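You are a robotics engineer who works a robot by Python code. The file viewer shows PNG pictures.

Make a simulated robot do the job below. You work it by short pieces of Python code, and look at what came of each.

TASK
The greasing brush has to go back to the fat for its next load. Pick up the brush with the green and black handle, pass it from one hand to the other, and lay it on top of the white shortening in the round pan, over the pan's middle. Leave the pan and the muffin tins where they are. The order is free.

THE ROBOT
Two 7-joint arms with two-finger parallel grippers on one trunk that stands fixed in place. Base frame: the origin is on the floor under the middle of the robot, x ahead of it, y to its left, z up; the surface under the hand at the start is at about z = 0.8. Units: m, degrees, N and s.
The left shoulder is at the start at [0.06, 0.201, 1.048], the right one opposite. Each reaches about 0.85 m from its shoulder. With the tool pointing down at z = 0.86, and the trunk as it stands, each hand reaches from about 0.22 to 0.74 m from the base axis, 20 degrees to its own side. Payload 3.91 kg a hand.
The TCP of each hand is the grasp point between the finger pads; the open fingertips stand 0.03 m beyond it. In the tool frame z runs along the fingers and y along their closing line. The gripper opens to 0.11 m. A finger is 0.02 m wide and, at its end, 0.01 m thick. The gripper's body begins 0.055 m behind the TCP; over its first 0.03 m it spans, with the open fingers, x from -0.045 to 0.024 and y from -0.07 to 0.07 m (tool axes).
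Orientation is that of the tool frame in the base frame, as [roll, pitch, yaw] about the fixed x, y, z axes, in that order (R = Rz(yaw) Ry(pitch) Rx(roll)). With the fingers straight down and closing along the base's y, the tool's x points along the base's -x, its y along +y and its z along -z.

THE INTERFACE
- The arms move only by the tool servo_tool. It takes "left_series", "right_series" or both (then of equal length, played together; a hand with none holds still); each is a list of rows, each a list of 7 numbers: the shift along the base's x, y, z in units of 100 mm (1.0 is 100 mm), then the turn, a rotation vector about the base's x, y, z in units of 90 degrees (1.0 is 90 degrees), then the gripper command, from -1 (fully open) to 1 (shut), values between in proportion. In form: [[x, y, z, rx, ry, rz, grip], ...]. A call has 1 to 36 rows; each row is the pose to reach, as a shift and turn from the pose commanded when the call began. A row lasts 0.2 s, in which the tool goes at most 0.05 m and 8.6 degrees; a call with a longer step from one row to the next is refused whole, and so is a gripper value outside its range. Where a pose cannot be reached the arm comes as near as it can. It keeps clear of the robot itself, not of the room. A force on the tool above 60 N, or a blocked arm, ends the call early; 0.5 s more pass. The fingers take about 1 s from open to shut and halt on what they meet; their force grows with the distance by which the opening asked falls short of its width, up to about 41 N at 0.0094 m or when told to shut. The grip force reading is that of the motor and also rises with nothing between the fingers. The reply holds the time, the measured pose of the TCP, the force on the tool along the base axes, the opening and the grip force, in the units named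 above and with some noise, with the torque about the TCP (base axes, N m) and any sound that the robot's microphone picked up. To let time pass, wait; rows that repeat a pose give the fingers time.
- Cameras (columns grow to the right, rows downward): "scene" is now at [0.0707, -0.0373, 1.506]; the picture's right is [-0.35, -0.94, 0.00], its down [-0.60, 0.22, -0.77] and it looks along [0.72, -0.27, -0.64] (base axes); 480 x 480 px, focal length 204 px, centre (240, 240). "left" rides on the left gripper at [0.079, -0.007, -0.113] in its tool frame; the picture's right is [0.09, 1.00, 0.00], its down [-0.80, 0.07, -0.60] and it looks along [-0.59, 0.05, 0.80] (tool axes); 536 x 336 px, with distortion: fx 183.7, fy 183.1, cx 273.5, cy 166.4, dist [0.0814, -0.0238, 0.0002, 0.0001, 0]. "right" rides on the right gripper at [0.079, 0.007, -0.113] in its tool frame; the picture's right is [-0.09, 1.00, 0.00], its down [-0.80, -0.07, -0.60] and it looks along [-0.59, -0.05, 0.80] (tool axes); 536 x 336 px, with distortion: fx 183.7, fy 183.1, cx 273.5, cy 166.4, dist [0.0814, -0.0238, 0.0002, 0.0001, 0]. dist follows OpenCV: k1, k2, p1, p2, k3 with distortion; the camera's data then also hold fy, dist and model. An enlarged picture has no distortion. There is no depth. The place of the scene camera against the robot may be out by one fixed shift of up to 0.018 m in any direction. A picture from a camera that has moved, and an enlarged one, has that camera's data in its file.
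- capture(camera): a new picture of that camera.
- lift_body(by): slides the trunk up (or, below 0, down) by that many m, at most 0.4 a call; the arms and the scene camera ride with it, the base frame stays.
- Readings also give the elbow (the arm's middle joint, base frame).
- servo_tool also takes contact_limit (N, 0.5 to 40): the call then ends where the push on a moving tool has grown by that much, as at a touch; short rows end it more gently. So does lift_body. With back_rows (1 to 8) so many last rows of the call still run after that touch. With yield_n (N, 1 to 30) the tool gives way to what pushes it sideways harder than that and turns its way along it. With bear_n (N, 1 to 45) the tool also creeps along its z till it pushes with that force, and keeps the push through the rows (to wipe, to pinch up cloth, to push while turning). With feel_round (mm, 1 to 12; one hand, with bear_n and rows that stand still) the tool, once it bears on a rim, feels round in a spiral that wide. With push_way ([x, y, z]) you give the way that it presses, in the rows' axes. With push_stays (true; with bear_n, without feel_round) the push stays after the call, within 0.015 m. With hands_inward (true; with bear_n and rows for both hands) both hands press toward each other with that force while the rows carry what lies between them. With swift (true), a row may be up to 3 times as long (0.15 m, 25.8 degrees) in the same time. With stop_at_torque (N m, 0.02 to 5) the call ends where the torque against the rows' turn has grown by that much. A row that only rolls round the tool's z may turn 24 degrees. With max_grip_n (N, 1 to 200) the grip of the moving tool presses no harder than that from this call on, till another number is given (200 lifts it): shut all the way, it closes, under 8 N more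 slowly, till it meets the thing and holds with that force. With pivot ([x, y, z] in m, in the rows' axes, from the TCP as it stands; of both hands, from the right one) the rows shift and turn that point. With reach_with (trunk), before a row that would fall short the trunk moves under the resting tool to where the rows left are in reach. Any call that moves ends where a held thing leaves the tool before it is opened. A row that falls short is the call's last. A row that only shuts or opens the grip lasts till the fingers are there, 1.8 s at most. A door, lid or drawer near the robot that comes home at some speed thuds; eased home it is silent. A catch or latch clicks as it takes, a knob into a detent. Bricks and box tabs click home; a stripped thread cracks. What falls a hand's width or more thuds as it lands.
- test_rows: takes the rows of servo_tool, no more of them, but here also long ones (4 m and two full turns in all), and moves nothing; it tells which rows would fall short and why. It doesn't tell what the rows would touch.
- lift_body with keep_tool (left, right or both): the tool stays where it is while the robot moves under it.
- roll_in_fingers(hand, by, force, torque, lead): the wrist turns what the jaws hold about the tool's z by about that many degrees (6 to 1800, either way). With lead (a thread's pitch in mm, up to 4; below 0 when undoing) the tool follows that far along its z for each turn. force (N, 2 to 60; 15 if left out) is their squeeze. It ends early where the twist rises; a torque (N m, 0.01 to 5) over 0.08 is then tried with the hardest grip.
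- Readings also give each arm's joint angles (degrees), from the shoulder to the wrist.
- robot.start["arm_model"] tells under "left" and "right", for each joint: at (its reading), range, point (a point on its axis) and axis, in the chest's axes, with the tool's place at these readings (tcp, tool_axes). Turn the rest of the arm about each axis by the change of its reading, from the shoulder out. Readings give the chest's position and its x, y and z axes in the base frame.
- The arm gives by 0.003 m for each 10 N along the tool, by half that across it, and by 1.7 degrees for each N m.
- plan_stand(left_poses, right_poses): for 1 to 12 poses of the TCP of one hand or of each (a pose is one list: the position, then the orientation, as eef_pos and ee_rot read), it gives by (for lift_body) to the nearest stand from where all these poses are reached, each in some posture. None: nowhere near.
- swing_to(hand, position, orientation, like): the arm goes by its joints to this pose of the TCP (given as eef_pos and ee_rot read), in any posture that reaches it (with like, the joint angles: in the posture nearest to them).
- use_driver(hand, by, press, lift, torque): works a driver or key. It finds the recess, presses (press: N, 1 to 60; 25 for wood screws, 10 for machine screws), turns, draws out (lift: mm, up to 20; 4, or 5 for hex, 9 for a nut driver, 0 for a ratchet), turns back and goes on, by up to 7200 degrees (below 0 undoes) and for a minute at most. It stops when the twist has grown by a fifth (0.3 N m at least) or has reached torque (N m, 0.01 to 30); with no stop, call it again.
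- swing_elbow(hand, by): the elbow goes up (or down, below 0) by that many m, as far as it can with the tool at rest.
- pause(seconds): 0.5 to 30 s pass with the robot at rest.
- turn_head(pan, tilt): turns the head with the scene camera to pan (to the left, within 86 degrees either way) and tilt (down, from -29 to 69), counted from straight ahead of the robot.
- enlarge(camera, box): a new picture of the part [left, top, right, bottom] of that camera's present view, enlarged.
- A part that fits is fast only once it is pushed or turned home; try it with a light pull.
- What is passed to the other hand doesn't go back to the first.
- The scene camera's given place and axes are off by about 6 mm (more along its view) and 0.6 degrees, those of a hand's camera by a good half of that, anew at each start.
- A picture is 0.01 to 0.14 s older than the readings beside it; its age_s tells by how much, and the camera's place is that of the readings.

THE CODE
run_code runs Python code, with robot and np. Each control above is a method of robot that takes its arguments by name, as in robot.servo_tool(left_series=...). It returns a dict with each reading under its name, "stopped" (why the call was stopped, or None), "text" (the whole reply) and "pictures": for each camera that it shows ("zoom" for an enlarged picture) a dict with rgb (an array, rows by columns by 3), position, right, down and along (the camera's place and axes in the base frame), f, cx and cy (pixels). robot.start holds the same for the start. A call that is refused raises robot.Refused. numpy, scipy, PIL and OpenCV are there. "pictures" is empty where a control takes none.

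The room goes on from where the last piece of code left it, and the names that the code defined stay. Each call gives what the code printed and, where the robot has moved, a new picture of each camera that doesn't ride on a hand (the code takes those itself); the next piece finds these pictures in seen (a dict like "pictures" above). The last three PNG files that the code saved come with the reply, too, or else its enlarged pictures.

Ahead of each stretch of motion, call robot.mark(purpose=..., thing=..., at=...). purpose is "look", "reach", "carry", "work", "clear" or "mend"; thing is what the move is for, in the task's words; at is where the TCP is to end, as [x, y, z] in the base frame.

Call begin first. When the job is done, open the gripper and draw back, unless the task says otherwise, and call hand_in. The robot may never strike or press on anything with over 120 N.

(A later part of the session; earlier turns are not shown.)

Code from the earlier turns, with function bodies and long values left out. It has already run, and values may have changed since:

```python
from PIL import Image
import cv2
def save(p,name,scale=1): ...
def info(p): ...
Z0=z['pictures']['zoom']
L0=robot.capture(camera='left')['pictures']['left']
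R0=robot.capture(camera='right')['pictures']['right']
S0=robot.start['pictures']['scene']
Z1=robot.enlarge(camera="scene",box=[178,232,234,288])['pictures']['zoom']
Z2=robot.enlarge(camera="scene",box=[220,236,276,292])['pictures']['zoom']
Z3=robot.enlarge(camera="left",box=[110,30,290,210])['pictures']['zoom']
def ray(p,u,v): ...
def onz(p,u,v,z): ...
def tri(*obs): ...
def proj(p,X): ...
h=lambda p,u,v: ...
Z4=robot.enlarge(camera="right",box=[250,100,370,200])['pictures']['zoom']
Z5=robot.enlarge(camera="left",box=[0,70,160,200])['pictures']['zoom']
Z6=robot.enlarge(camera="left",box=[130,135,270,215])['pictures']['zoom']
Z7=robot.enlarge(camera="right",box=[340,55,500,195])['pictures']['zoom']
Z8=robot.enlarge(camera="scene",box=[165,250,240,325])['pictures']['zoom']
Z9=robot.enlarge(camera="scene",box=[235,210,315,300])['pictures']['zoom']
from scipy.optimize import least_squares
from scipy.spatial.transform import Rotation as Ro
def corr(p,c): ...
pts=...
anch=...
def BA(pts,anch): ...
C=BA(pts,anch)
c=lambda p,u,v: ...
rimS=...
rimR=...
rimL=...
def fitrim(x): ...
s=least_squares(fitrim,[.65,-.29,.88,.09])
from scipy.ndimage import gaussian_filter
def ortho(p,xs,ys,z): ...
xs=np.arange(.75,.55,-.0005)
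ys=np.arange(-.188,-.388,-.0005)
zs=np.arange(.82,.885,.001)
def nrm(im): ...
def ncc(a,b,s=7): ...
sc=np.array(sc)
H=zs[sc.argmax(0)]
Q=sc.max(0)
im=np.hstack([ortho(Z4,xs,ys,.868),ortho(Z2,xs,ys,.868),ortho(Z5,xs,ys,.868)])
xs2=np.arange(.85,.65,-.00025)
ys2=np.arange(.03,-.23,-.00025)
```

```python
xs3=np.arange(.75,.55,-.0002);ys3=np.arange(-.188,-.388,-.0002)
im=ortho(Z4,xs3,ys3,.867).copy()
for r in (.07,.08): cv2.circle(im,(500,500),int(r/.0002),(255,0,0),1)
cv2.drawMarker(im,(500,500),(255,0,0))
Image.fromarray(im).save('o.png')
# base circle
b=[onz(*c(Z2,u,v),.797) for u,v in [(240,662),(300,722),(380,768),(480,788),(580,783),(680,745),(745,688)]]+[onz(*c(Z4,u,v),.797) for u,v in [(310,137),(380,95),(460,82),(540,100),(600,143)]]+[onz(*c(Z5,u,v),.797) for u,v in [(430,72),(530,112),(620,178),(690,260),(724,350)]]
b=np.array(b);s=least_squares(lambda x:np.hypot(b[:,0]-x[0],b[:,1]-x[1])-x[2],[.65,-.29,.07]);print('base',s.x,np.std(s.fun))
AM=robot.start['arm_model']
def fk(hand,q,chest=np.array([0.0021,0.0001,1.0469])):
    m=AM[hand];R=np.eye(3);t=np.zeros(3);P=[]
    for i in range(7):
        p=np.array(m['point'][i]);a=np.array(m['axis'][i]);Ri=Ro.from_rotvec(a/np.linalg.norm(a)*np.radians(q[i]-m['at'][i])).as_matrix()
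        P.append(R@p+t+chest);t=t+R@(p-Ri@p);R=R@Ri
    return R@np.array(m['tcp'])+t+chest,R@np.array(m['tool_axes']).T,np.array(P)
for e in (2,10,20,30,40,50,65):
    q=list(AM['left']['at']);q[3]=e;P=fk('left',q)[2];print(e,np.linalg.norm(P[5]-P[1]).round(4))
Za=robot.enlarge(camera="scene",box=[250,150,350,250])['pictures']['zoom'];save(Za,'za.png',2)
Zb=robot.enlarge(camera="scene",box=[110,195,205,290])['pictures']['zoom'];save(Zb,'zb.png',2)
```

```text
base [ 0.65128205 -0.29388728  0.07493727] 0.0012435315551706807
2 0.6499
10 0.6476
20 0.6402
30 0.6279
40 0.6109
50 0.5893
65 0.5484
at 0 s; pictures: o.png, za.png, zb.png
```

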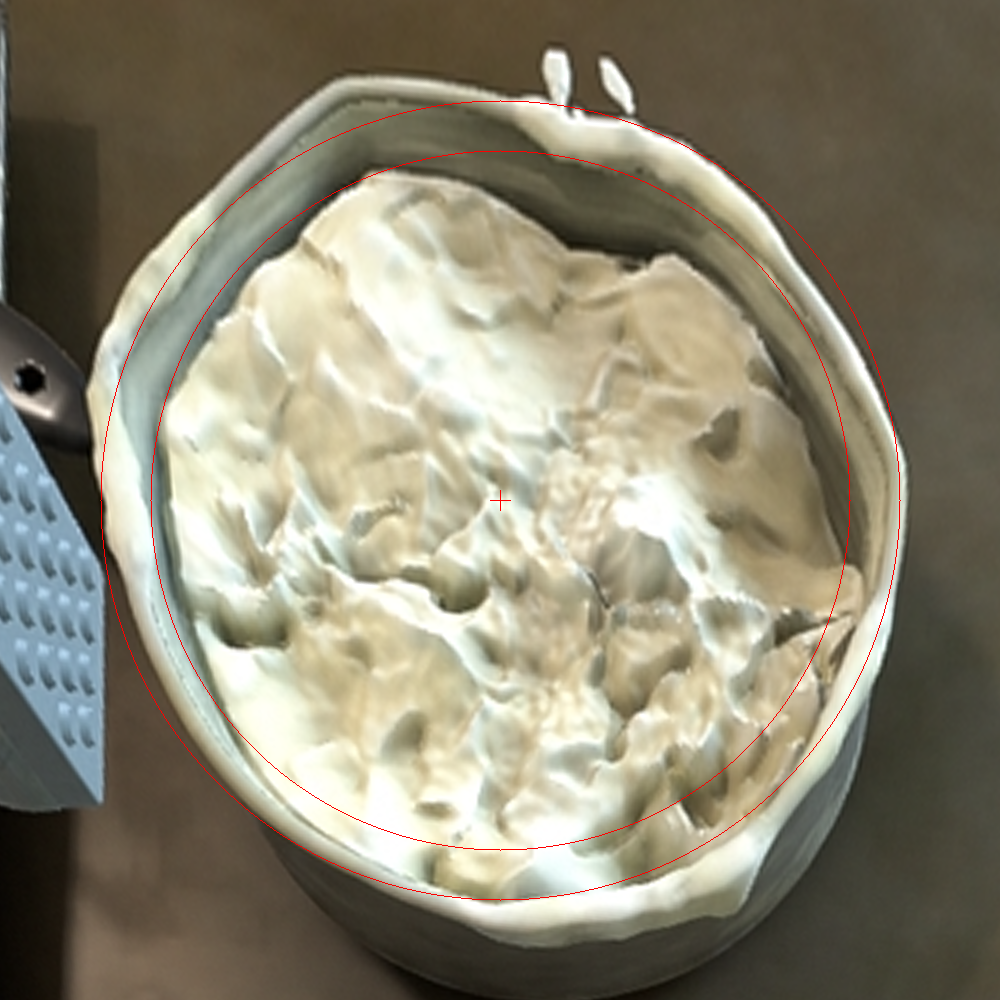

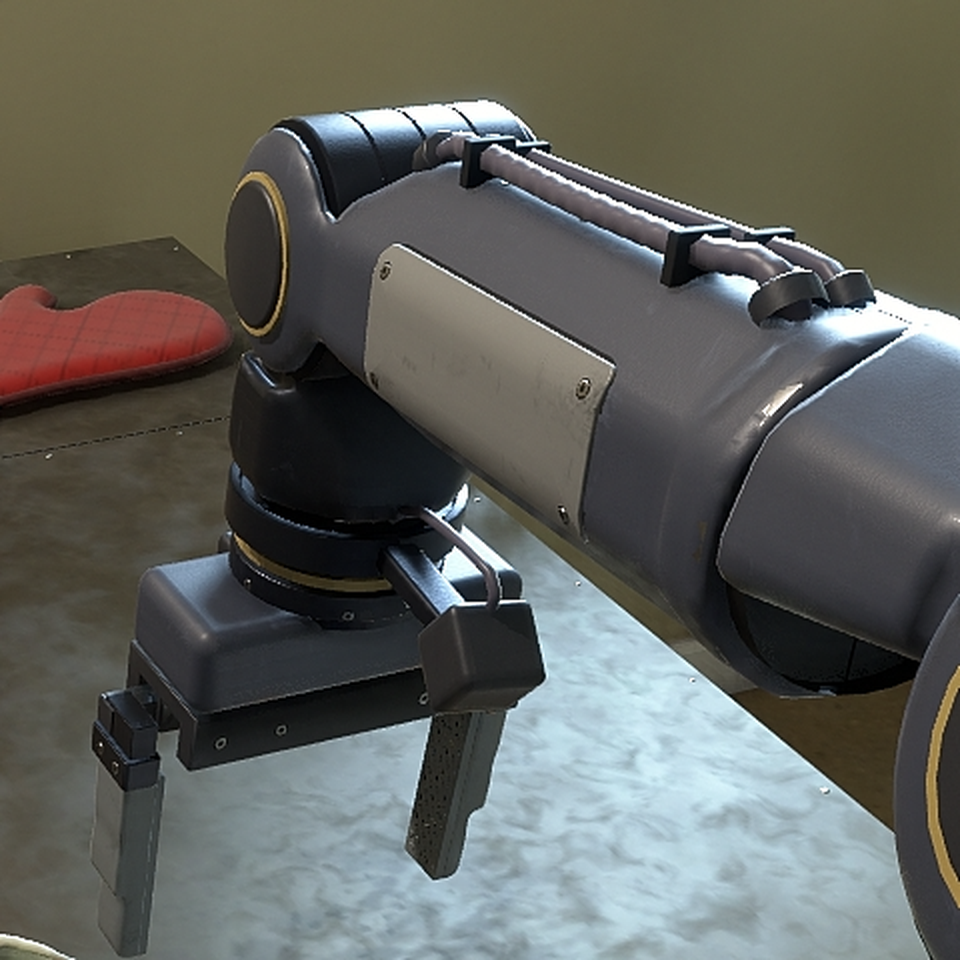

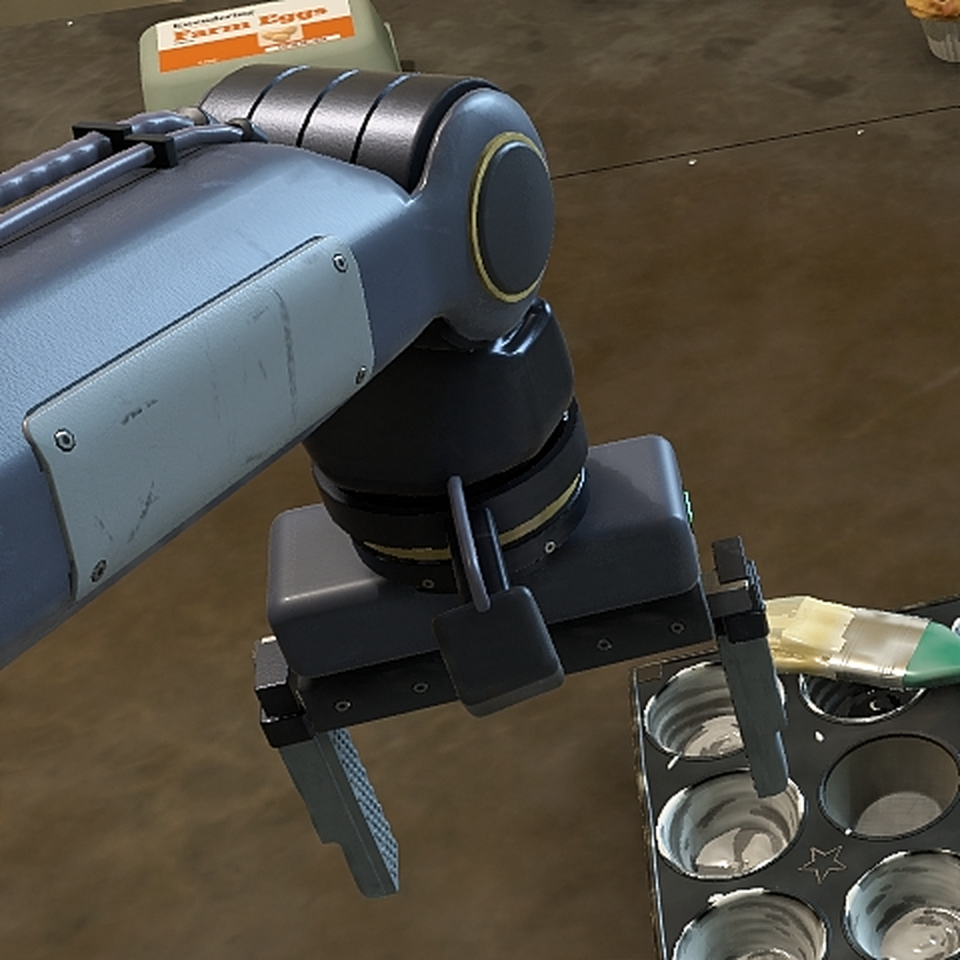

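```python
def pose(r,hand): return np.array(r[hand+'_eef_pos'],float),Ro.from_euler('xyz',r[hand+'_ee_rot'],degrees=True)
G=lambda w:1-2*w/0.11
def bframe(az,slope=0):
    az=np.radians(az);sl=np.radians(slope)  # slope>0: bristles down
    hz=np.array([np.cos(az),np.sin(az),0]);up=np.array([0,0,1.])
    return hz*np.cos(sl)-up*np.sin(sl),up*np.cos(sl)+hz*np.sin(sl)
def toolR(a,n,th):
    th=np.radians(th);z=-n*np.cos(th)+a*np.sin(th);x=-a*np.cos(th)-n*np.sin(th)
    return Ro.from_matrix(np.array([x,np.cross(z,x),z]).T)
def ease(t,k=.3):
    t=np.clip(t,0,1);v=1/(1-k)
    return np.where(t<k,v*t*t/(2*k),np.where(t>1-k,1-v*(1-t)**2/(2*k),v*(t-k/2)))
def path(P0,P1,n,g0,g1,via=(),rot=(0,1),gr=(0,.7),tt=(0,1)):
    ctrl=[P0[0]]+[np.array(v,float) for v in via]+[P1[0]]
    def bez(u):
        q=list(ctrl)
        while len(q)>1:q=[(1-u)*q[i]+u*q[i+1] for i in range(len(q)-1)]
        return q[0]
    us=np.linspace(0,1,200);B=np.array([bez(u) for u in us]);L=np.r_[0,np.cumsum(np.linalg.norm(np.diff(B,axis=0),axis=1)+1e-9)]
    rv=(P1[1]*P0[1].inv()).as_rotvec(degrees=True);rows=[]
    for i in range(1,n+1):
        t=i/n;p=bez(np.interp(ease((t-tt[0])/(tt[1]-tt[0]))*L[-1],L,us))
        rows.append([*((p-P0[0])*10),*(rv*ease((t-rot[0])/(rot[1]-rot[0]))/90),g0+(g1-g0)*np.clip((t-gr[0])/(gr[1]-gr[0]),0,1)])
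    return [[float(v) for v in r] for r in rows]
cur={hd:pose(robot.start,hd) for hd in ('left','right')}
a0,n0=bframe(57.5);RG=toolR(a0,n0,14);zR=RG.as_matrix()[:,2]
tip=np.array([.7166,-.1505,.830]);TG=tip-.03*zR
pre=(TG-.055*zR,RG)
rows=path(cur['right'],pre,12,-1,G(.045),via=[pre[0]-.12*zR],rot=(0,.9))
print(robot.test_rows(right_series=rows+path(cur['right'],(TG,RG),1,0,0))['text'])
# test the left hand's later poses
aH,nH=bframe(100);RLH=toolR(-aH,nH,40);FH=np.array([.58,-.09,.95]);TLH=FH-.026*RLH.as_matrix()[:,2]
for az in (165,172,180):
    aP,nP=bframe(az,8);RLP=toolR(-aP,nP,40);FP=np.array([.65,-.288,.86])+.008*aP;TLP=FP-.026*RLP.as_matrix()[:,2]
    print(az,robot.test_rows(left_series=path(cur['left'],(TLH,RLH),1,0,0)+path(cur['left'],(TLP+[0,0,.05],RLP),1,0,0)+path(cur['left'],(TLP,RLP),1,0,0))['text'])
```

```text
every row is in reach
165 left hand would fall short: row 2 (row 2: the arm would meet the other arm; short by 0.012 m and 4.0 degrees; another posture of the arm reaches the last pose; with reach_with the robot looks for a place from which the rows are in reach)
172 left hand would fall short: row 2, 3 (row 2: the arm would meet the other arm; short by 0.025 m and 8.0 degrees; another posture of the arm reaches the last pose; with reach_with the robot looks for a place from which the rows are in reach)
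180 left hand would fall short: row 2, 3 (row 2: the arm would meet the other arm; short by 0.036 m and 13.0 degrees; another posture of the arm reaches the last pose; with reach_with the robot looks for a place from which the rows are in reach)
at 0 s; pictures: scene
```

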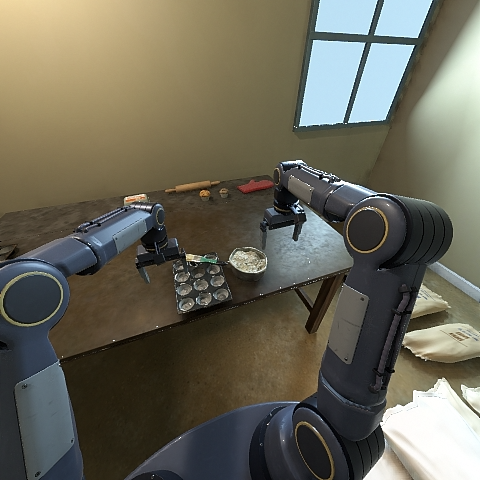

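```python
RRH=toolR(aH,nH,14);TRH=FH-.084*aH-.0285*RRH.as_matrix()[:,2]
park=(np.array([.56,-.47,1.0]),RRH)
one=lambda hd,P:path(cur[hd],P,1,0,0)
for az in (165,172,180):
    aP,nP=bframe(az,8);RLP=toolR(-aP,nP,40);FP=np.array([.65,-.288,.86])+.008*aP;TLP=FP-.026*RLP.as_matrix()[:,2]
    Lr=one('left',(TLH,RLH))*2+one('left',(TLP+[0,0,.05],RLP))+one('left',(TLP,RLP))
    Rr=one('right',(TRH,RRH))+one('right',park)*3
    print(az,robot.test_rows(left_series=Lr,right_series=Rr)['text'])
```

```text
165 every row is in reach
172 every row is in reach
180 every row is in reach
at 0 s; pictures: scene
```

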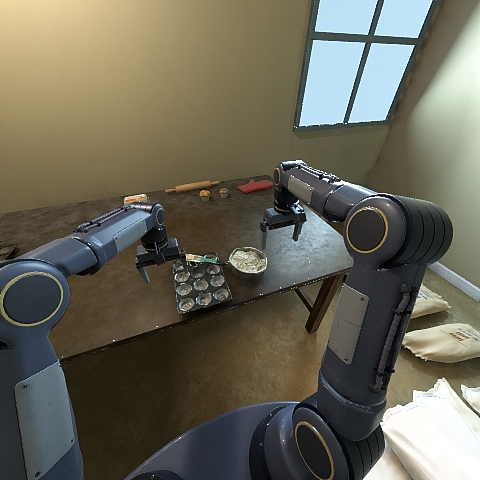

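```python
robot.mark(purpose="reach",thing="brush with the green and black handle",at=[float(v) for v in TG])
r=robot.servo_tool(right_series=rows);print(r['text']);cur['right']=pre
R1=robot.capture(camera='right')['pictures']['right'];R1['cam']=2;save(R1,'r1.png',2)
Zc=robot.enlarge(camera="right",box=[170,70,380,205])['pictures']['zoom'];Zc['cam']=2;save(Zc,'zc.png',2)
Zd=robot.enlarge(camera="scene",box=[178,222,244,288])['pictures']['zoom'];Zd['cam']=0;save(Zd,'zd.png',2);info(Zd)
```

```text
t: 3.5
left_eef_pos: [0.5545, 0.0406, 1.0231]
left_ee_rot: [179.9, -0.1, 179.9]
left_wrist_force: [-0.4, 0.4, -0.4]
left_wrist_torque: [-0.01, 0.01, -0.03]
left_width: 0.1102
left_grip_force: 0.1
left_joint angles: [-26.2, 46.6, -5.1, 65.4, -15.3, 76.5, 27.1]
left_elbow: [0.2819, 0.1812, 1.3043]
right_eef_pos: [0.7044, -0.1666, 0.9147]
right_ee_rot: [-179.8, 13.9, -122.6]
right_wrist_force: [-0.1, -0.7, 0.4]
right_wrist_torque: [0.0, 0.0, -0.01]
right_width: 0.0454
right_grip_force: 0.2
right_joint angles: [-1.1, 66.7, 1.9, 35.9, -11.0, 70.2, -53.9]
right_elbow: [0.3701, -0.2412, 1.1732]
right joints allow a turn about the tool's z of: [240.0, -120.0]
trunk travel left (down, up): [-0.492, 0.098]
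chest position: [0.0032, -0.0009, 1.0471]
chest axes: [[1.0, 0.0, -0.0028], [0.0, 1.0, 0.0004], [0.0028, -0.0004, 1.0]]
head pan, tilt: [-20.4, 39.4]
{'position': array([ 0.0716, -0.0368,  1.506 ]), 'right': array([-0.3488, -0.9372,  0.0006]), 'down': array([-0.5972,  0.2217, -0.7708]), 'along': array([ 0.7223, -0.2692, -0.6371]), 'f': 1480.9, 'cx': 450.9, 'cy': 130.9, 'age_s': 0.028, 'cam': 0} (480, 480, 3)
at 4 s; pictures: scene, r1.png, zc.png, zd.png
```

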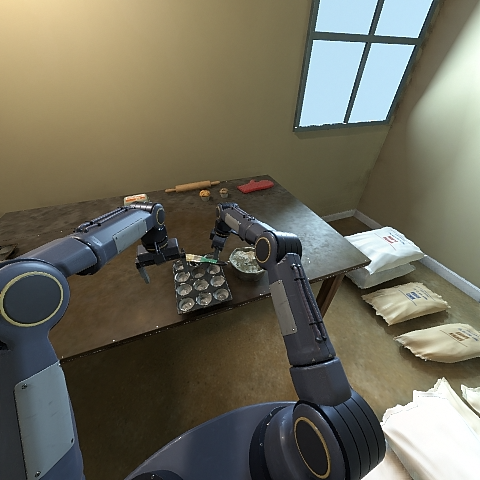

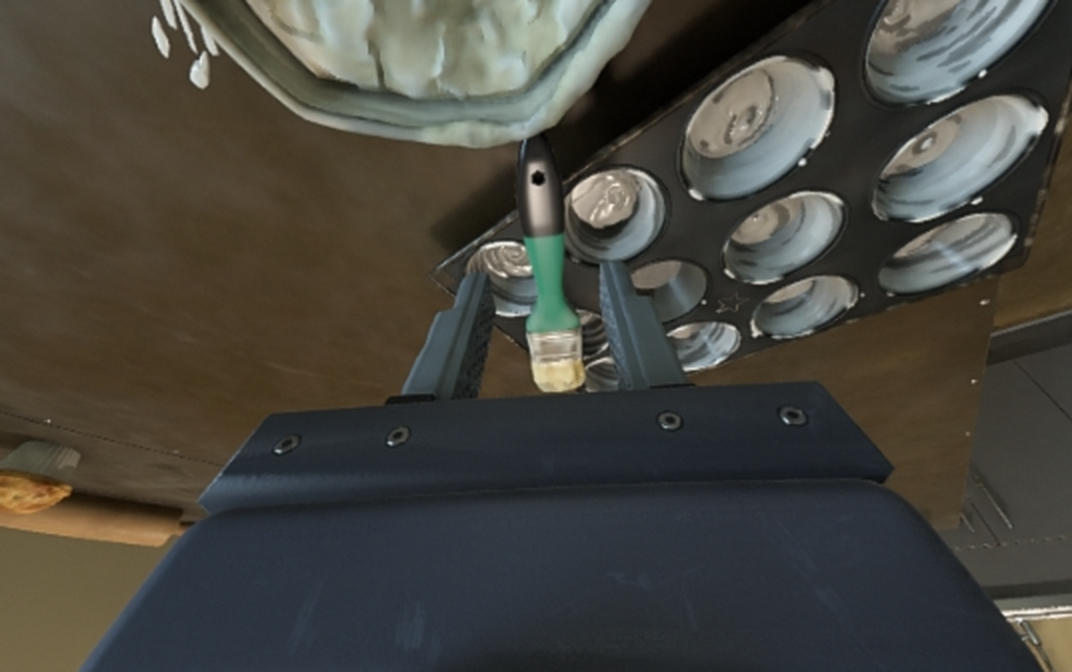

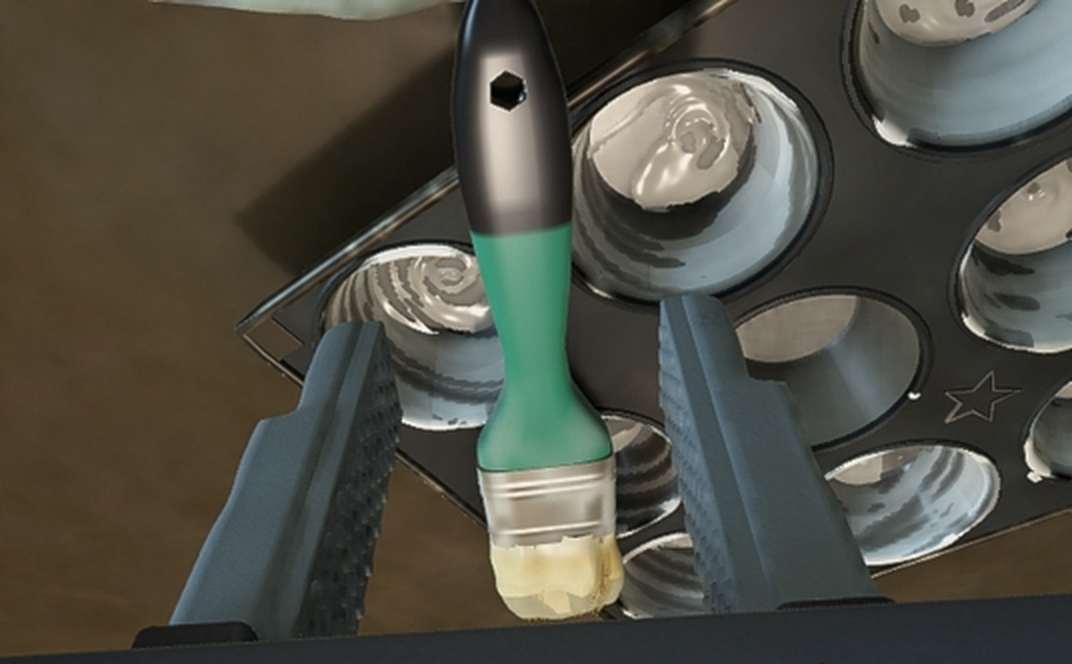

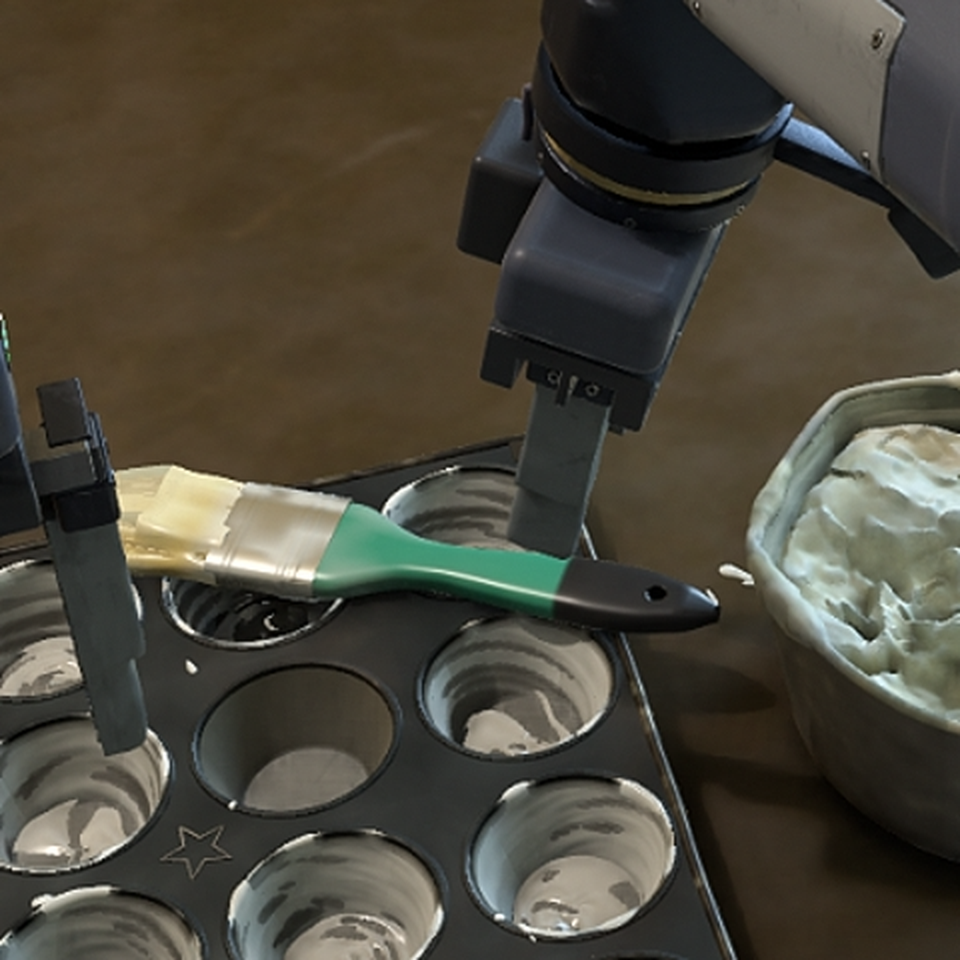

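```python
pts['star'].append(h(Zc,982,398));pts['hole'].append(h(Zc,507,90));pts['d6'].append(h(Zc,914,396));pts['cfr'].append(h(Zc,236,326));pts['d2'].append(h(R1,983,73))
pR,RR=pose(r,'right');w=r['right_width']/2
anch2=anch+[(h(Zc,382,322),pR+RR.apply([.01,-w,.03])),(h(Zc,661,299),pR+RR.apply([.01,w,.03]))]
C=BA(pts,anch2)
for n,(l,rr) in dict(wide=((455,130),(569,120)),gb=((472,232),(571,223)),neck=((503,350),(566,345)),fg=((478,468),(614,456)),fb=((489,540),(616,530)),br=((493,575),(624,566))).items():
    A=onz(*c(Zc,*l),.833);B=onz(*c(Zc,*rr),.833);print(n,((A+B)/2).round(4),np.linalg.norm(A-B).round(4))
print('tip',onz(*c(Zc,555,618),.833),onz(*c(Zc,555,618),.838),'tail',onz(*c(R1,533,138),.833))
```

```text
cost 2518.4588481669825 128
[[ 0.0027  0.0325  0.0004  0.0384 -0.0056 -0.0357]
 [-0.0039 -0.0015 -0.0047  0.0051 -0.0216 -0.0251]
 [-0.001  -0.0109  0.0128 -0.0329 -0.0101 -0.0209]]
star [ 0.656  -0.0406  0.828 ] [0.0006 0.0008 0.0011]
hole [ 0.6943 -0.1885  0.85  ] [0.0008 0.0007 0.0013]
d1 [ 0.7275 -0.0511  0.8269] [0.0011 0.001  0.0015]
d2 [ 0.5362 -0.0503  0.8068] [0.0006 0.0007 0.0012]
d3 [ 0.5174 -0.1352  0.8271] [0.0007 0.0007 0.0013]
d4 [0.5906 0.0012 0.8197] [0.0007 0.0009 0.0014]
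d5 [0.7346 0.012  0.824 ] [0.0011 0.0011 0.0015]
d6 [ 0.6692 -0.0534  0.8293] [0.0006 0.0008 0.0011]
t1 [ 0.53   -0.2893  0.8123] [0.001  0.0011 0.0019]
t2 [ 0.5556 -0.2945  0.8118] [0.001  0.0007 0.0017]
t3 [ 0.5705 -0.3788  0.8176] [0.0012 0.0009 0.002 ]
t4 [0.5126 0.1137 0.7789] [0.0007 0.0014 0.0022]
t5 [ 0.5137 -0.4492  0.8164] [0.0023 0.0022 0.0043]
t6 [ 0.516  -0.5209  0.8198] [0.0026 0.0031 0.0048]
cfr [ 0.7767 -0.1791  0.8448] [0.0021 0.0012 0.0023]
wide [ 0.7046 -0.1739  0.833 ] 0.0214
gb [ 0.7174 -0.1544  0.833 ] 0.0206
neck [ 0.736  -0.1252  0.833 ] 0.015
fg [ 0.7599 -0.0885  0.833 ] 0.0377
fb [ 0.7796 -0.0584  0.833 ] 0.0391
br [ 0.7902 -0.0407  0.833 ] 0.0426
tip [ 0.80954872 -0.01568037  0.833     ] [ 0.80422243 -0.02311193  0.838     ] tail [ 0.6922866 -0.1942354  0.833    ]
at 4 s; pictures: none, as the robot has not moved
```

```python
pts['d2'].pop()
C=BA(pts,anch2)
for n,(l,rr) in dict(wide=((455,130),(569,120)),gb=((472,232),(571,223)),neck=((503,350),(566,345)),fg=((478,468),(614,456)),fb=((489,540),(616,530)),br=((493,575),(624,566))).items():
    A=onz(*c(Zc,*l),.834);B=onz(*c(Zc,*rr),.834);print(n,((A+B)/2).round(4),np.linalg.norm(A-B).round(4))
print('tip',onz(*c(Zc,555,618),.834),onz(*c(Zc,555,618),.839),'tail',onz(*c(R1,533,138),.834))
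Le=robot.enlarge(camera="left",box=[110,110,260,210])['pictures']['zoom'];Le['cam']=1;save(Le,'le.png',2)
Ze=robot.enlarge(camera="right",box=[240,150,320,205])['pictures']['zoom'];Ze['cam']=2;save(Ze,'ze.png',2)
```

```text
cost 7.991168188458888 126
[[-0.0016  0.0031 -0.009  -0.0037 -0.0042 -0.0034]
 [-0.0018 -0.0023 -0.0054  0.0023 -0.0002  0.0017]
 [-0.0003 -0.0028  0.0044  0.0033 -0.0002  0.001 ]]
star [ 0.6514 -0.0296  0.8278] [0.0006 0.0009 0.0012]
hole [ 0.6947 -0.1821  0.8386] [0.0009 0.0008 0.0015]
d1 [ 0.7238 -0.0404  0.8277] [0.0011 0.001  0.0016]
d2 [ 0.5356 -0.0297  0.8282] [0.0007 0.0009 0.0015]
d3 [ 0.5129 -0.12    0.8279] [0.0007 0.0008 0.0015]
d4 [0.5858 0.0137 0.8282] [0.0008 0.001  0.0015]
d5 [0.7306 0.0223 0.8279] [0.0012 0.0012 0.0016]
d6 [ 0.6653 -0.0425  0.8278] [0.0006 0.0009 0.0012]
t1 [ 0.5263 -0.2789  0.7997] [0.001  0.0011 0.0022]
t2 [ 0.5516 -0.2842  0.7989] [0.001  0.0008 0.0019]
t3 [ 0.5674 -0.3737  0.7985] [0.0012 0.0009 0.0023]
t4 [0.5074 0.1227 0.7998] [0.0008 0.0015 0.0022]
t5 [ 0.5069 -0.4459  0.7972] [0.0023 0.0023 0.0047]
t6 [ 0.5084 -0.5215  0.7972] [0.0026 0.0032 0.0054]
cfr [ 0.7886 -0.1715  0.8276] [0.0022 0.0013 0.0027]
wide [ 0.7   -0.174  0.834] 0.0224
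gb [ 0.7131 -0.1542  0.834 ] 0.0214
neck [ 0.7319 -0.1249  0.834 ] 0.0155
fg [ 0.7556 -0.0886  0.834 ] 0.0384
fb [ 0.775  -0.0594  0.834 ] 0.0396
br [ 0.7852 -0.0423  0.834 ] 0.0429
tip [ 0.80377231 -0.01881319  0.834     ] [ 0.7989235  -0.02569729  0.839     ] tail [ 0.68719253 -0.1949108   0.834     ]
at 4 s; pictures: le.png, ze.png
```

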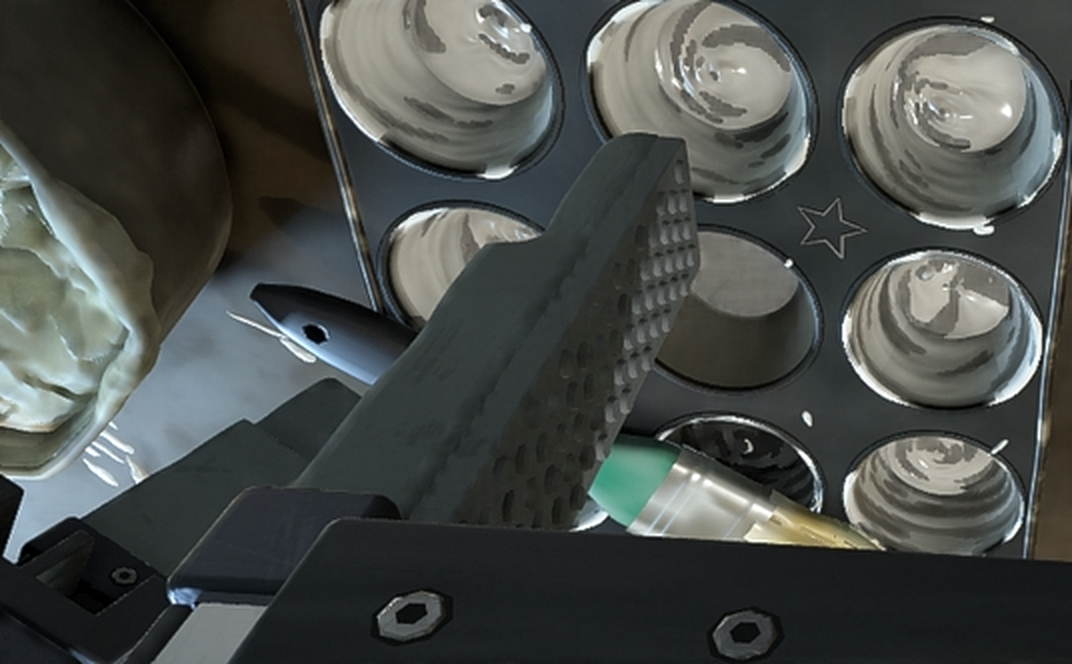

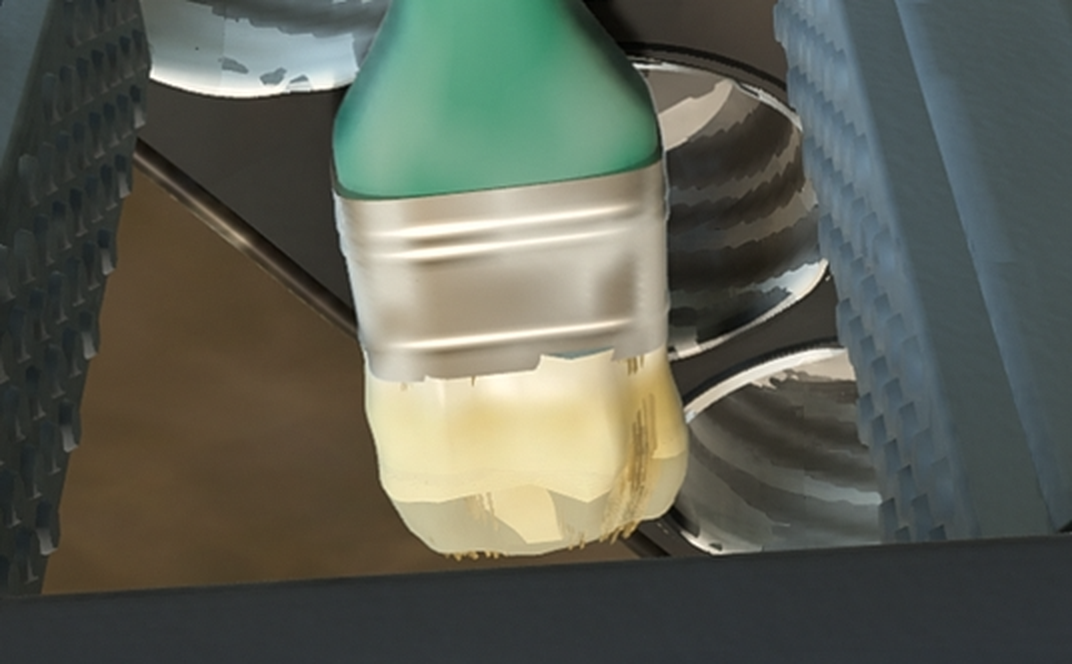

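```python
a0,n0=bframe(57.0);RG=toolR(a0,n0,14);zR=RG.as_matrix()[:,2]
TG=np.array([.7148,-.1517,.8318])-.03*zR
cur['right']=pose(r,'right')
rows=path(cur['right'],(TG,RG),5,G(.045),G(.036))
robot.mark(purpose="reach",thing="brush with the green and black handle",at=[float(v) for v in TG])
r=robot.servo_tool(right_series=rows,contact_limit=4);print(r['text'],TG)
def shot(cam,box,name):
    p=robot.enlarge(camera=cam,box=box)['pictures']['zoom'];p['cam']={'scene':0,'left':1,'right':2}[cam];save(p,name,2);return p
Zf=shot('right',[170,50,380,205],'zf.png');Zg=shot('scene',[185,235,235,285],'zg.png')
```

```text
t: 6.3
left_eef_pos: [0.5545, 0.0407, 1.0231]
left_ee_rot: [179.9, -0.1, 179.9]
left_wrist_force: [0.6, -0.6, -0.4]
left_wrist_torque: [0.0, -0.01, 0.02]
left_width: 0.1102
left_grip_force: 0.2
left_joint angles: [-26.2, 46.6, -5.1, 65.4, -15.3, 76.5, 27.1]
left_elbow: [0.2819, 0.1812, 1.3043]
right_eef_pos: [0.7104, -0.1581, 0.8604]
right_ee_rot: [180.0, 13.8, -122.6]
right_wrist_force: [-0.3, 0.5, 1.9]
right_wrist_torque: [-0.02, -0.06, 0.0]
right_width: 0.0373
right_grip_force: 0.1
right_joint angles: [-0.1, 72.7, 1.8, 33.7, -11.0, 66.4, -54.4]
right_elbow: [0.3839, -0.2352, 1.144]
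right joints allow a turn about the tool's z of: [240.0, -120.0]
trunk travel left (down, up): [-0.492, 0.098]
chest position: [0.0032, -0.0009, 1.0471]
chest axes: [[1.0, 0.0, -0.0029], [0.0, 1.0, 0.0003], [0.0029, -0.0003, 1.0]]
head pan, tilt: [-20.4, 39.4] [ 0.7108472  -0.15778678  0.86090887]
at 6 s; pictures: scene, zf.png, zg.png
```

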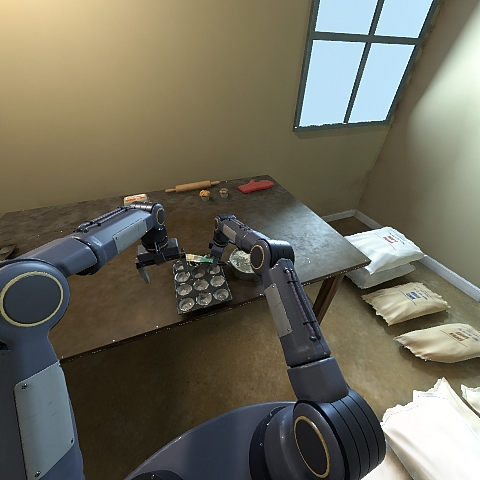

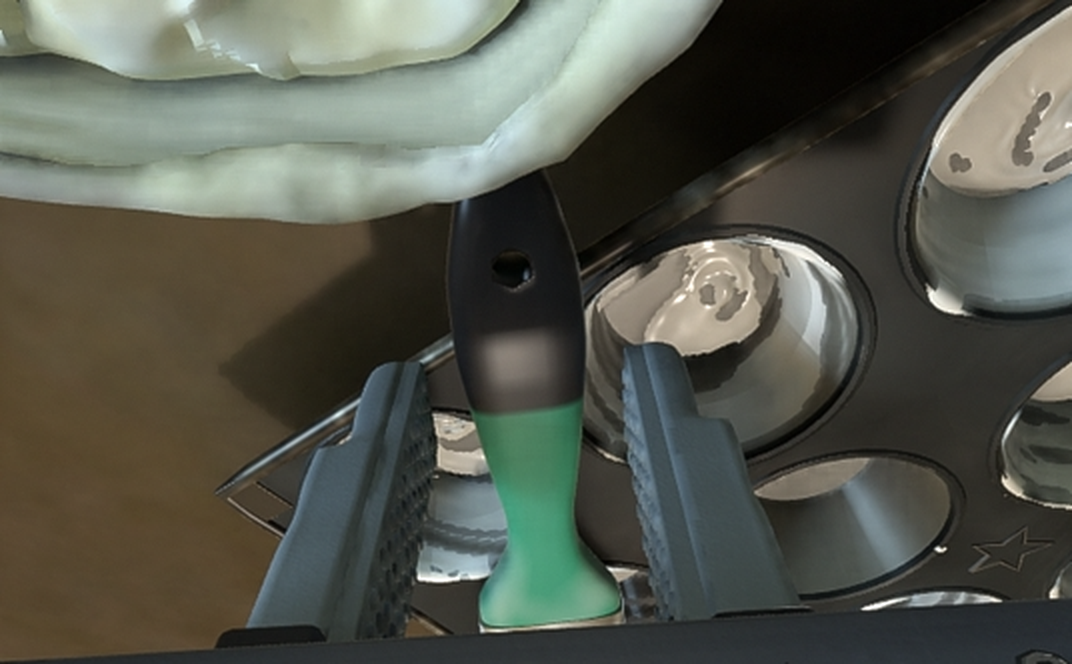

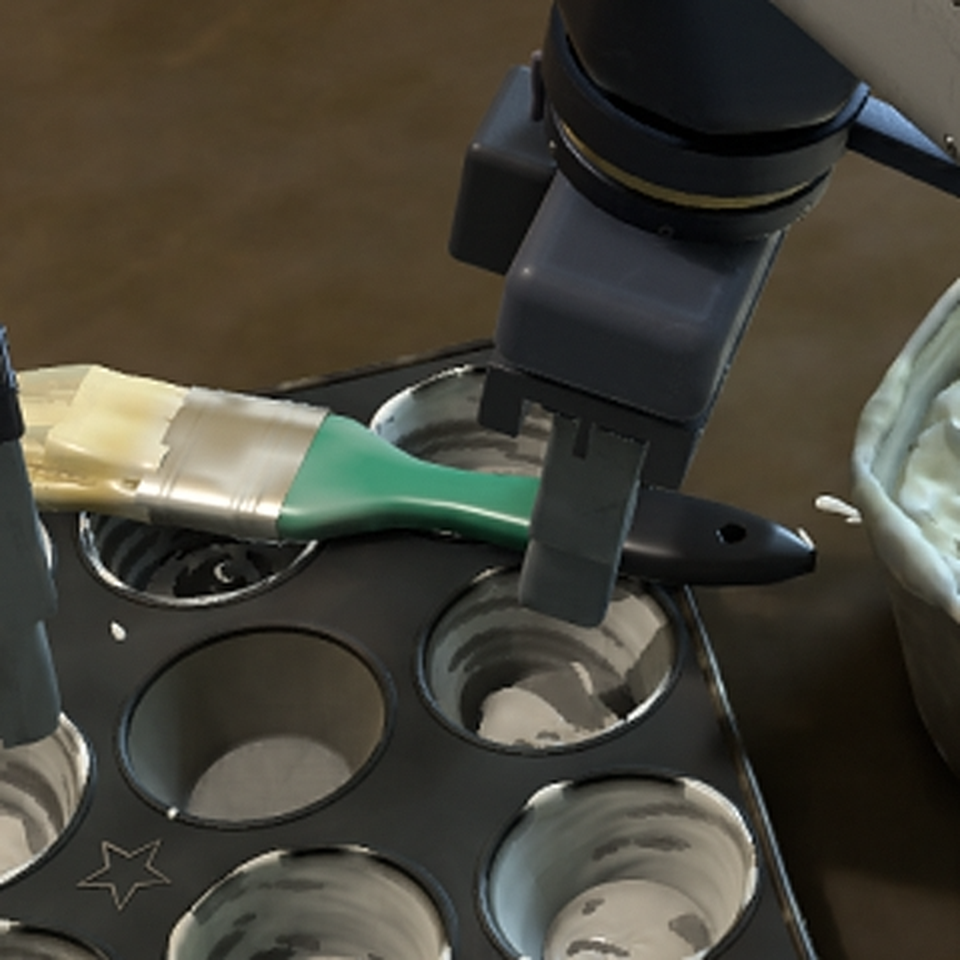

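```python
r=robot.servo_tool(right_series=[[0,0,.007,0,0,0,G(.026)],[0,0,.007,0,0,0,1]]);print(r['text'])
Zf=shot('right',[170,50,380,205],'zf.png');Zg=shot('scene',[185,235,235,285],'zg.png')
```

```text
t: 7.4
left_eef_pos: [0.5545, 0.0406, 1.023]
left_ee_rot: [179.9, -0.1, 179.9]
left_wrist_force: [-1.0, -0.2, -0.4]
left_wrist_torque: [0.0, 0.02, 0.02]
left_width: 0.1102
left_grip_force: 0.1
left_joint angles: [-26.2, 46.6, -5.1, 65.4, -15.3, 76.5, 27.1]
left_elbow: [0.2819, 0.1812, 1.3043]
right_eef_pos: [0.7099, -0.1582, 0.8605]
right_ee_rot: [179.9, 14.4, -122.6]
right_wrist_force: [-1.0, 0.0, 1.3]
right_wrist_torque: [0.0, -0.02, 0.04]
right_width: 0.0212
right_grip_force: 40.6
right_joint angles: [0.1, 72.4, 2.1, 34.2, -10.8, 66.1, -54.6]
right_elbow: [0.3812, -0.2367, 1.1439]
right joints allow a turn about the tool's z of: [240.0, -120.0]
trunk travel left (down, up): [-0.492, 0.098]
chest position: [0.0032, -0.0009, 1.0471]
chest axes: [[1.0, 0.0, -0.0029], [0.0, 1.0, 0.0004], [0.0029, -0.0004, 1.0]]
head pan, tilt: [-20.4, 39.4]
at 7 s; pictures: scene, zf.png, zg.png
```

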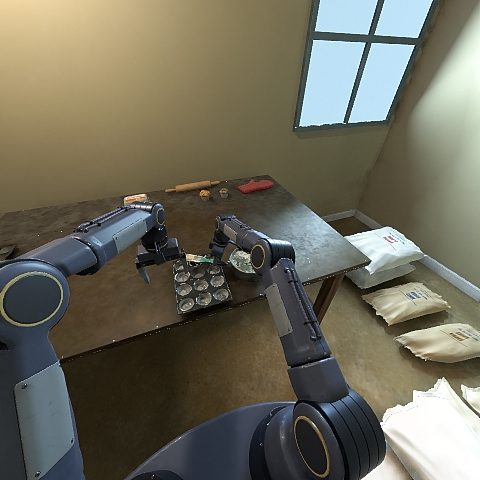

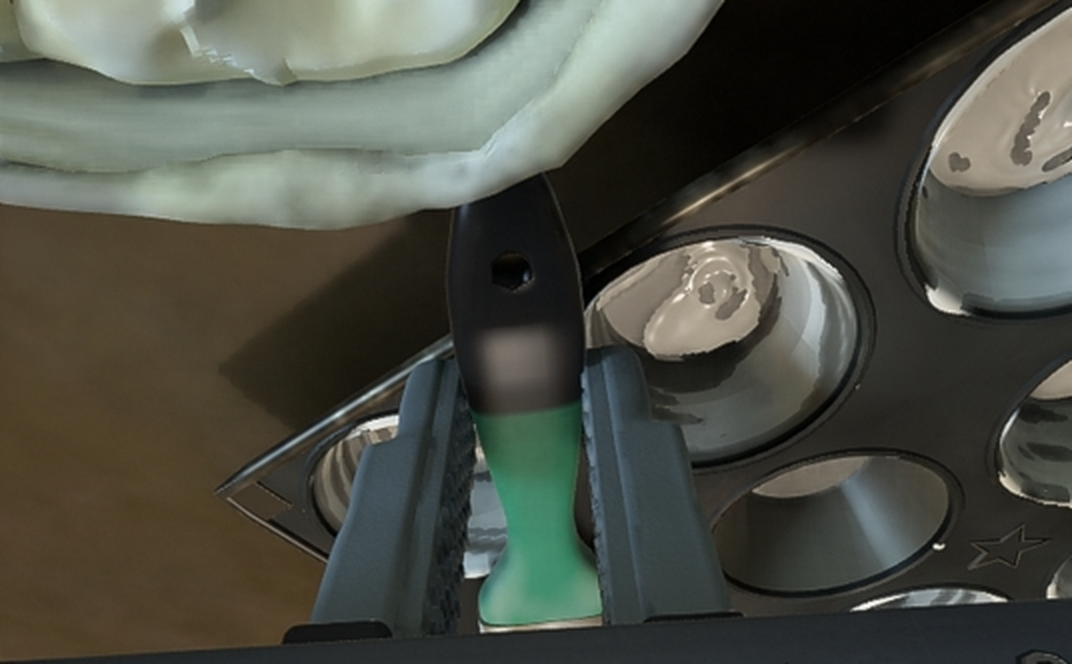

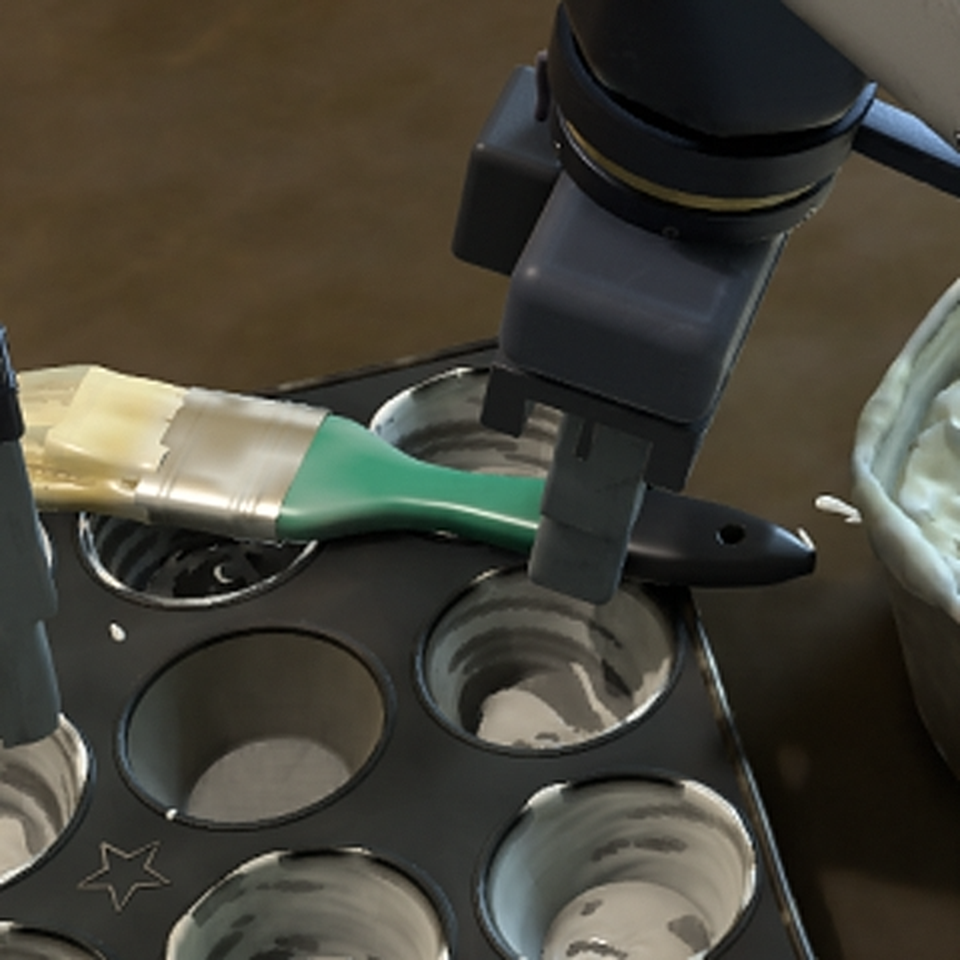

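```python
cur={hd:pose(r,hd) for hd in ('left','right')}
pG,RGm=cur['right']
F_t=RGm.inv().apply(np.array([.7615,-.080,.835])-pG);a_t=RGm.inv().apply(a0);n_t=RGm.inv().apply(n0)
aH,nH=bframe(100);FH=np.array([.585,-.075,.95])
RRH=Ro.from_euler('z',43,degrees=True)*RGm;TRH=FH-RRH.apply(F_t)
RLH=toolR(-aH,nH,40);zL=RLH.as_matrix()[:,2];preL=(FH-.075*zL,RLH)
Rr=path(cur['right'],(TRH,RRH),14,1,1,via=[pG+[0,.004,.09],pG+[-.03,.004,.115]],rot=(.3,1))
Lr=path(cur['left'],preL,14,-1,G(.066))
t=robot.test_rows(left_series=Lr,right_series=Rr)['text'];print(t,TRH,preL[0])
if t.startswith('every'):
    robot.mark(purpose="carry",thing="brush, to pass it to the left hand",at=[float(v) for v in TRH])
    r=robot.servo_tool(left_series=Lr,right_series=Rr);print(r['text'])
    Zh=shot('right',[170,50,380,205],'zh.png');Zi=shot('left',[170,60,380,205],'zi.png')
    u,v=proj(S0,FH);Zj=shot('scene',[int(u-35),int(v-45),int(u+45),int(v+35)],'zj.png')
```

```text
every row is in reach [ 0.60059442 -0.16738297  0.9755    ] [ 0.57662858 -0.02752333  1.00745333]
Traceback (most recent call last):
  File "code16", line 13, in <module>
    r=robot.servo_tool(left_series=Lr,right_series=Rr);print(r['text'])
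Refused: row 5 steps farther than a row can; nothing moved
at 7 s; pictures: scene
```

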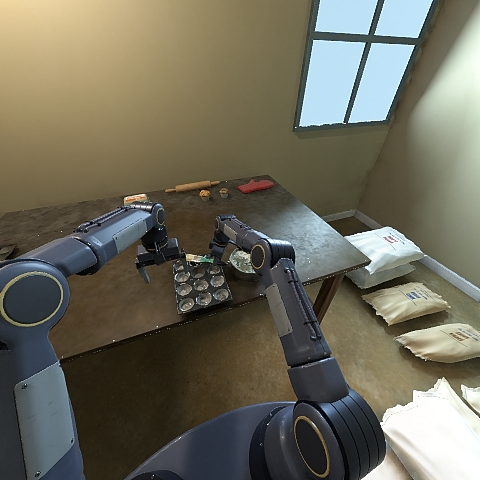

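```python
def steps(rows):
    A=np.vstack([np.zeros(7),rows]);d=np.diff(A,axis=0);return round(np.linalg.norm(d[:,:3],axis=1).max()/10,4),round(np.linalg.norm(d[:,3:6],axis=1).max()*90,2)
Rr=path(cur['right'],(TRH,RRH),16,1,1,via=[pG+[0,.004,.09],pG+[-.03,.004,.115]],rot=(.3,1))
Lr=path(cur['left'],preL,16,-1,G(.066));print(steps(Rr),steps(Lr))
r=robot.servo_tool(left_series=Lr,right_series=Rr);print(r['text'])
Zh=shot('right',[170,50,380,205],'zh.png');Zi=shot('left',[170,60,380,205],'zi.png')
u,v=proj(S0,FH);Zj=shot('scene',[int(u-35),int(v-45),int(u+45),int(v+35)],'zj.png')
```

```text
(np.float64(0.0167), np.float64(5.48)) (np.float64(0.0065), np.float64(7.85))
t: 11.7
left_eef_pos: [0.5756, -0.0255, 1.0081]
left_ee_rot: [-179.5, 39.8, 100.6]
left_wrist_force: [-1.0, -0.6, -0.4]
left_wrist_torque: [-0.04, 0.0, 0.01]
left_width: 0.0665
left_grip_force: 0.1
left_joint angles: [3.2, 48.9, 31.9, 75.8, -9.4, 48.0, -58.8]
left_elbow: [0.3124, 0.2902, 1.2504]
right_eef_pos: [0.6017, -0.1674, 0.9762]
right_ee_rot: [179.8, 13.9, -80.2]
right_wrist_force: [-0.3, 0.4, -1.5]
right_wrist_torque: [-0.03, 0.01, 0.03]
right_width: 0.0212
right_grip_force: 41.0
right_joint angles: [2.0, 48.8, 10.6, 60.0, -14.6, 75.3, -90.0]
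right_elbow: [0.3139, -0.284, 1.254]
left joints allow a turn about the tool's z of: [140.0, -270.0]
right joints allow a turn about the tool's z of: [290.0, -90.0]
trunk travel left (down, up): [-0.492, 0.098]
chest position: [0.0031, -0.0007, 1.0471]
chest axes: [[1.0, 0.0, -0.0028], [0.0, 1.0, 0.0002], [0.0028, -0.0002, 1.0]]
head pan, tilt: [-20.4, 39.4]
at 12 s; pictures: scene, zh.png, zi.png, zj.png
```

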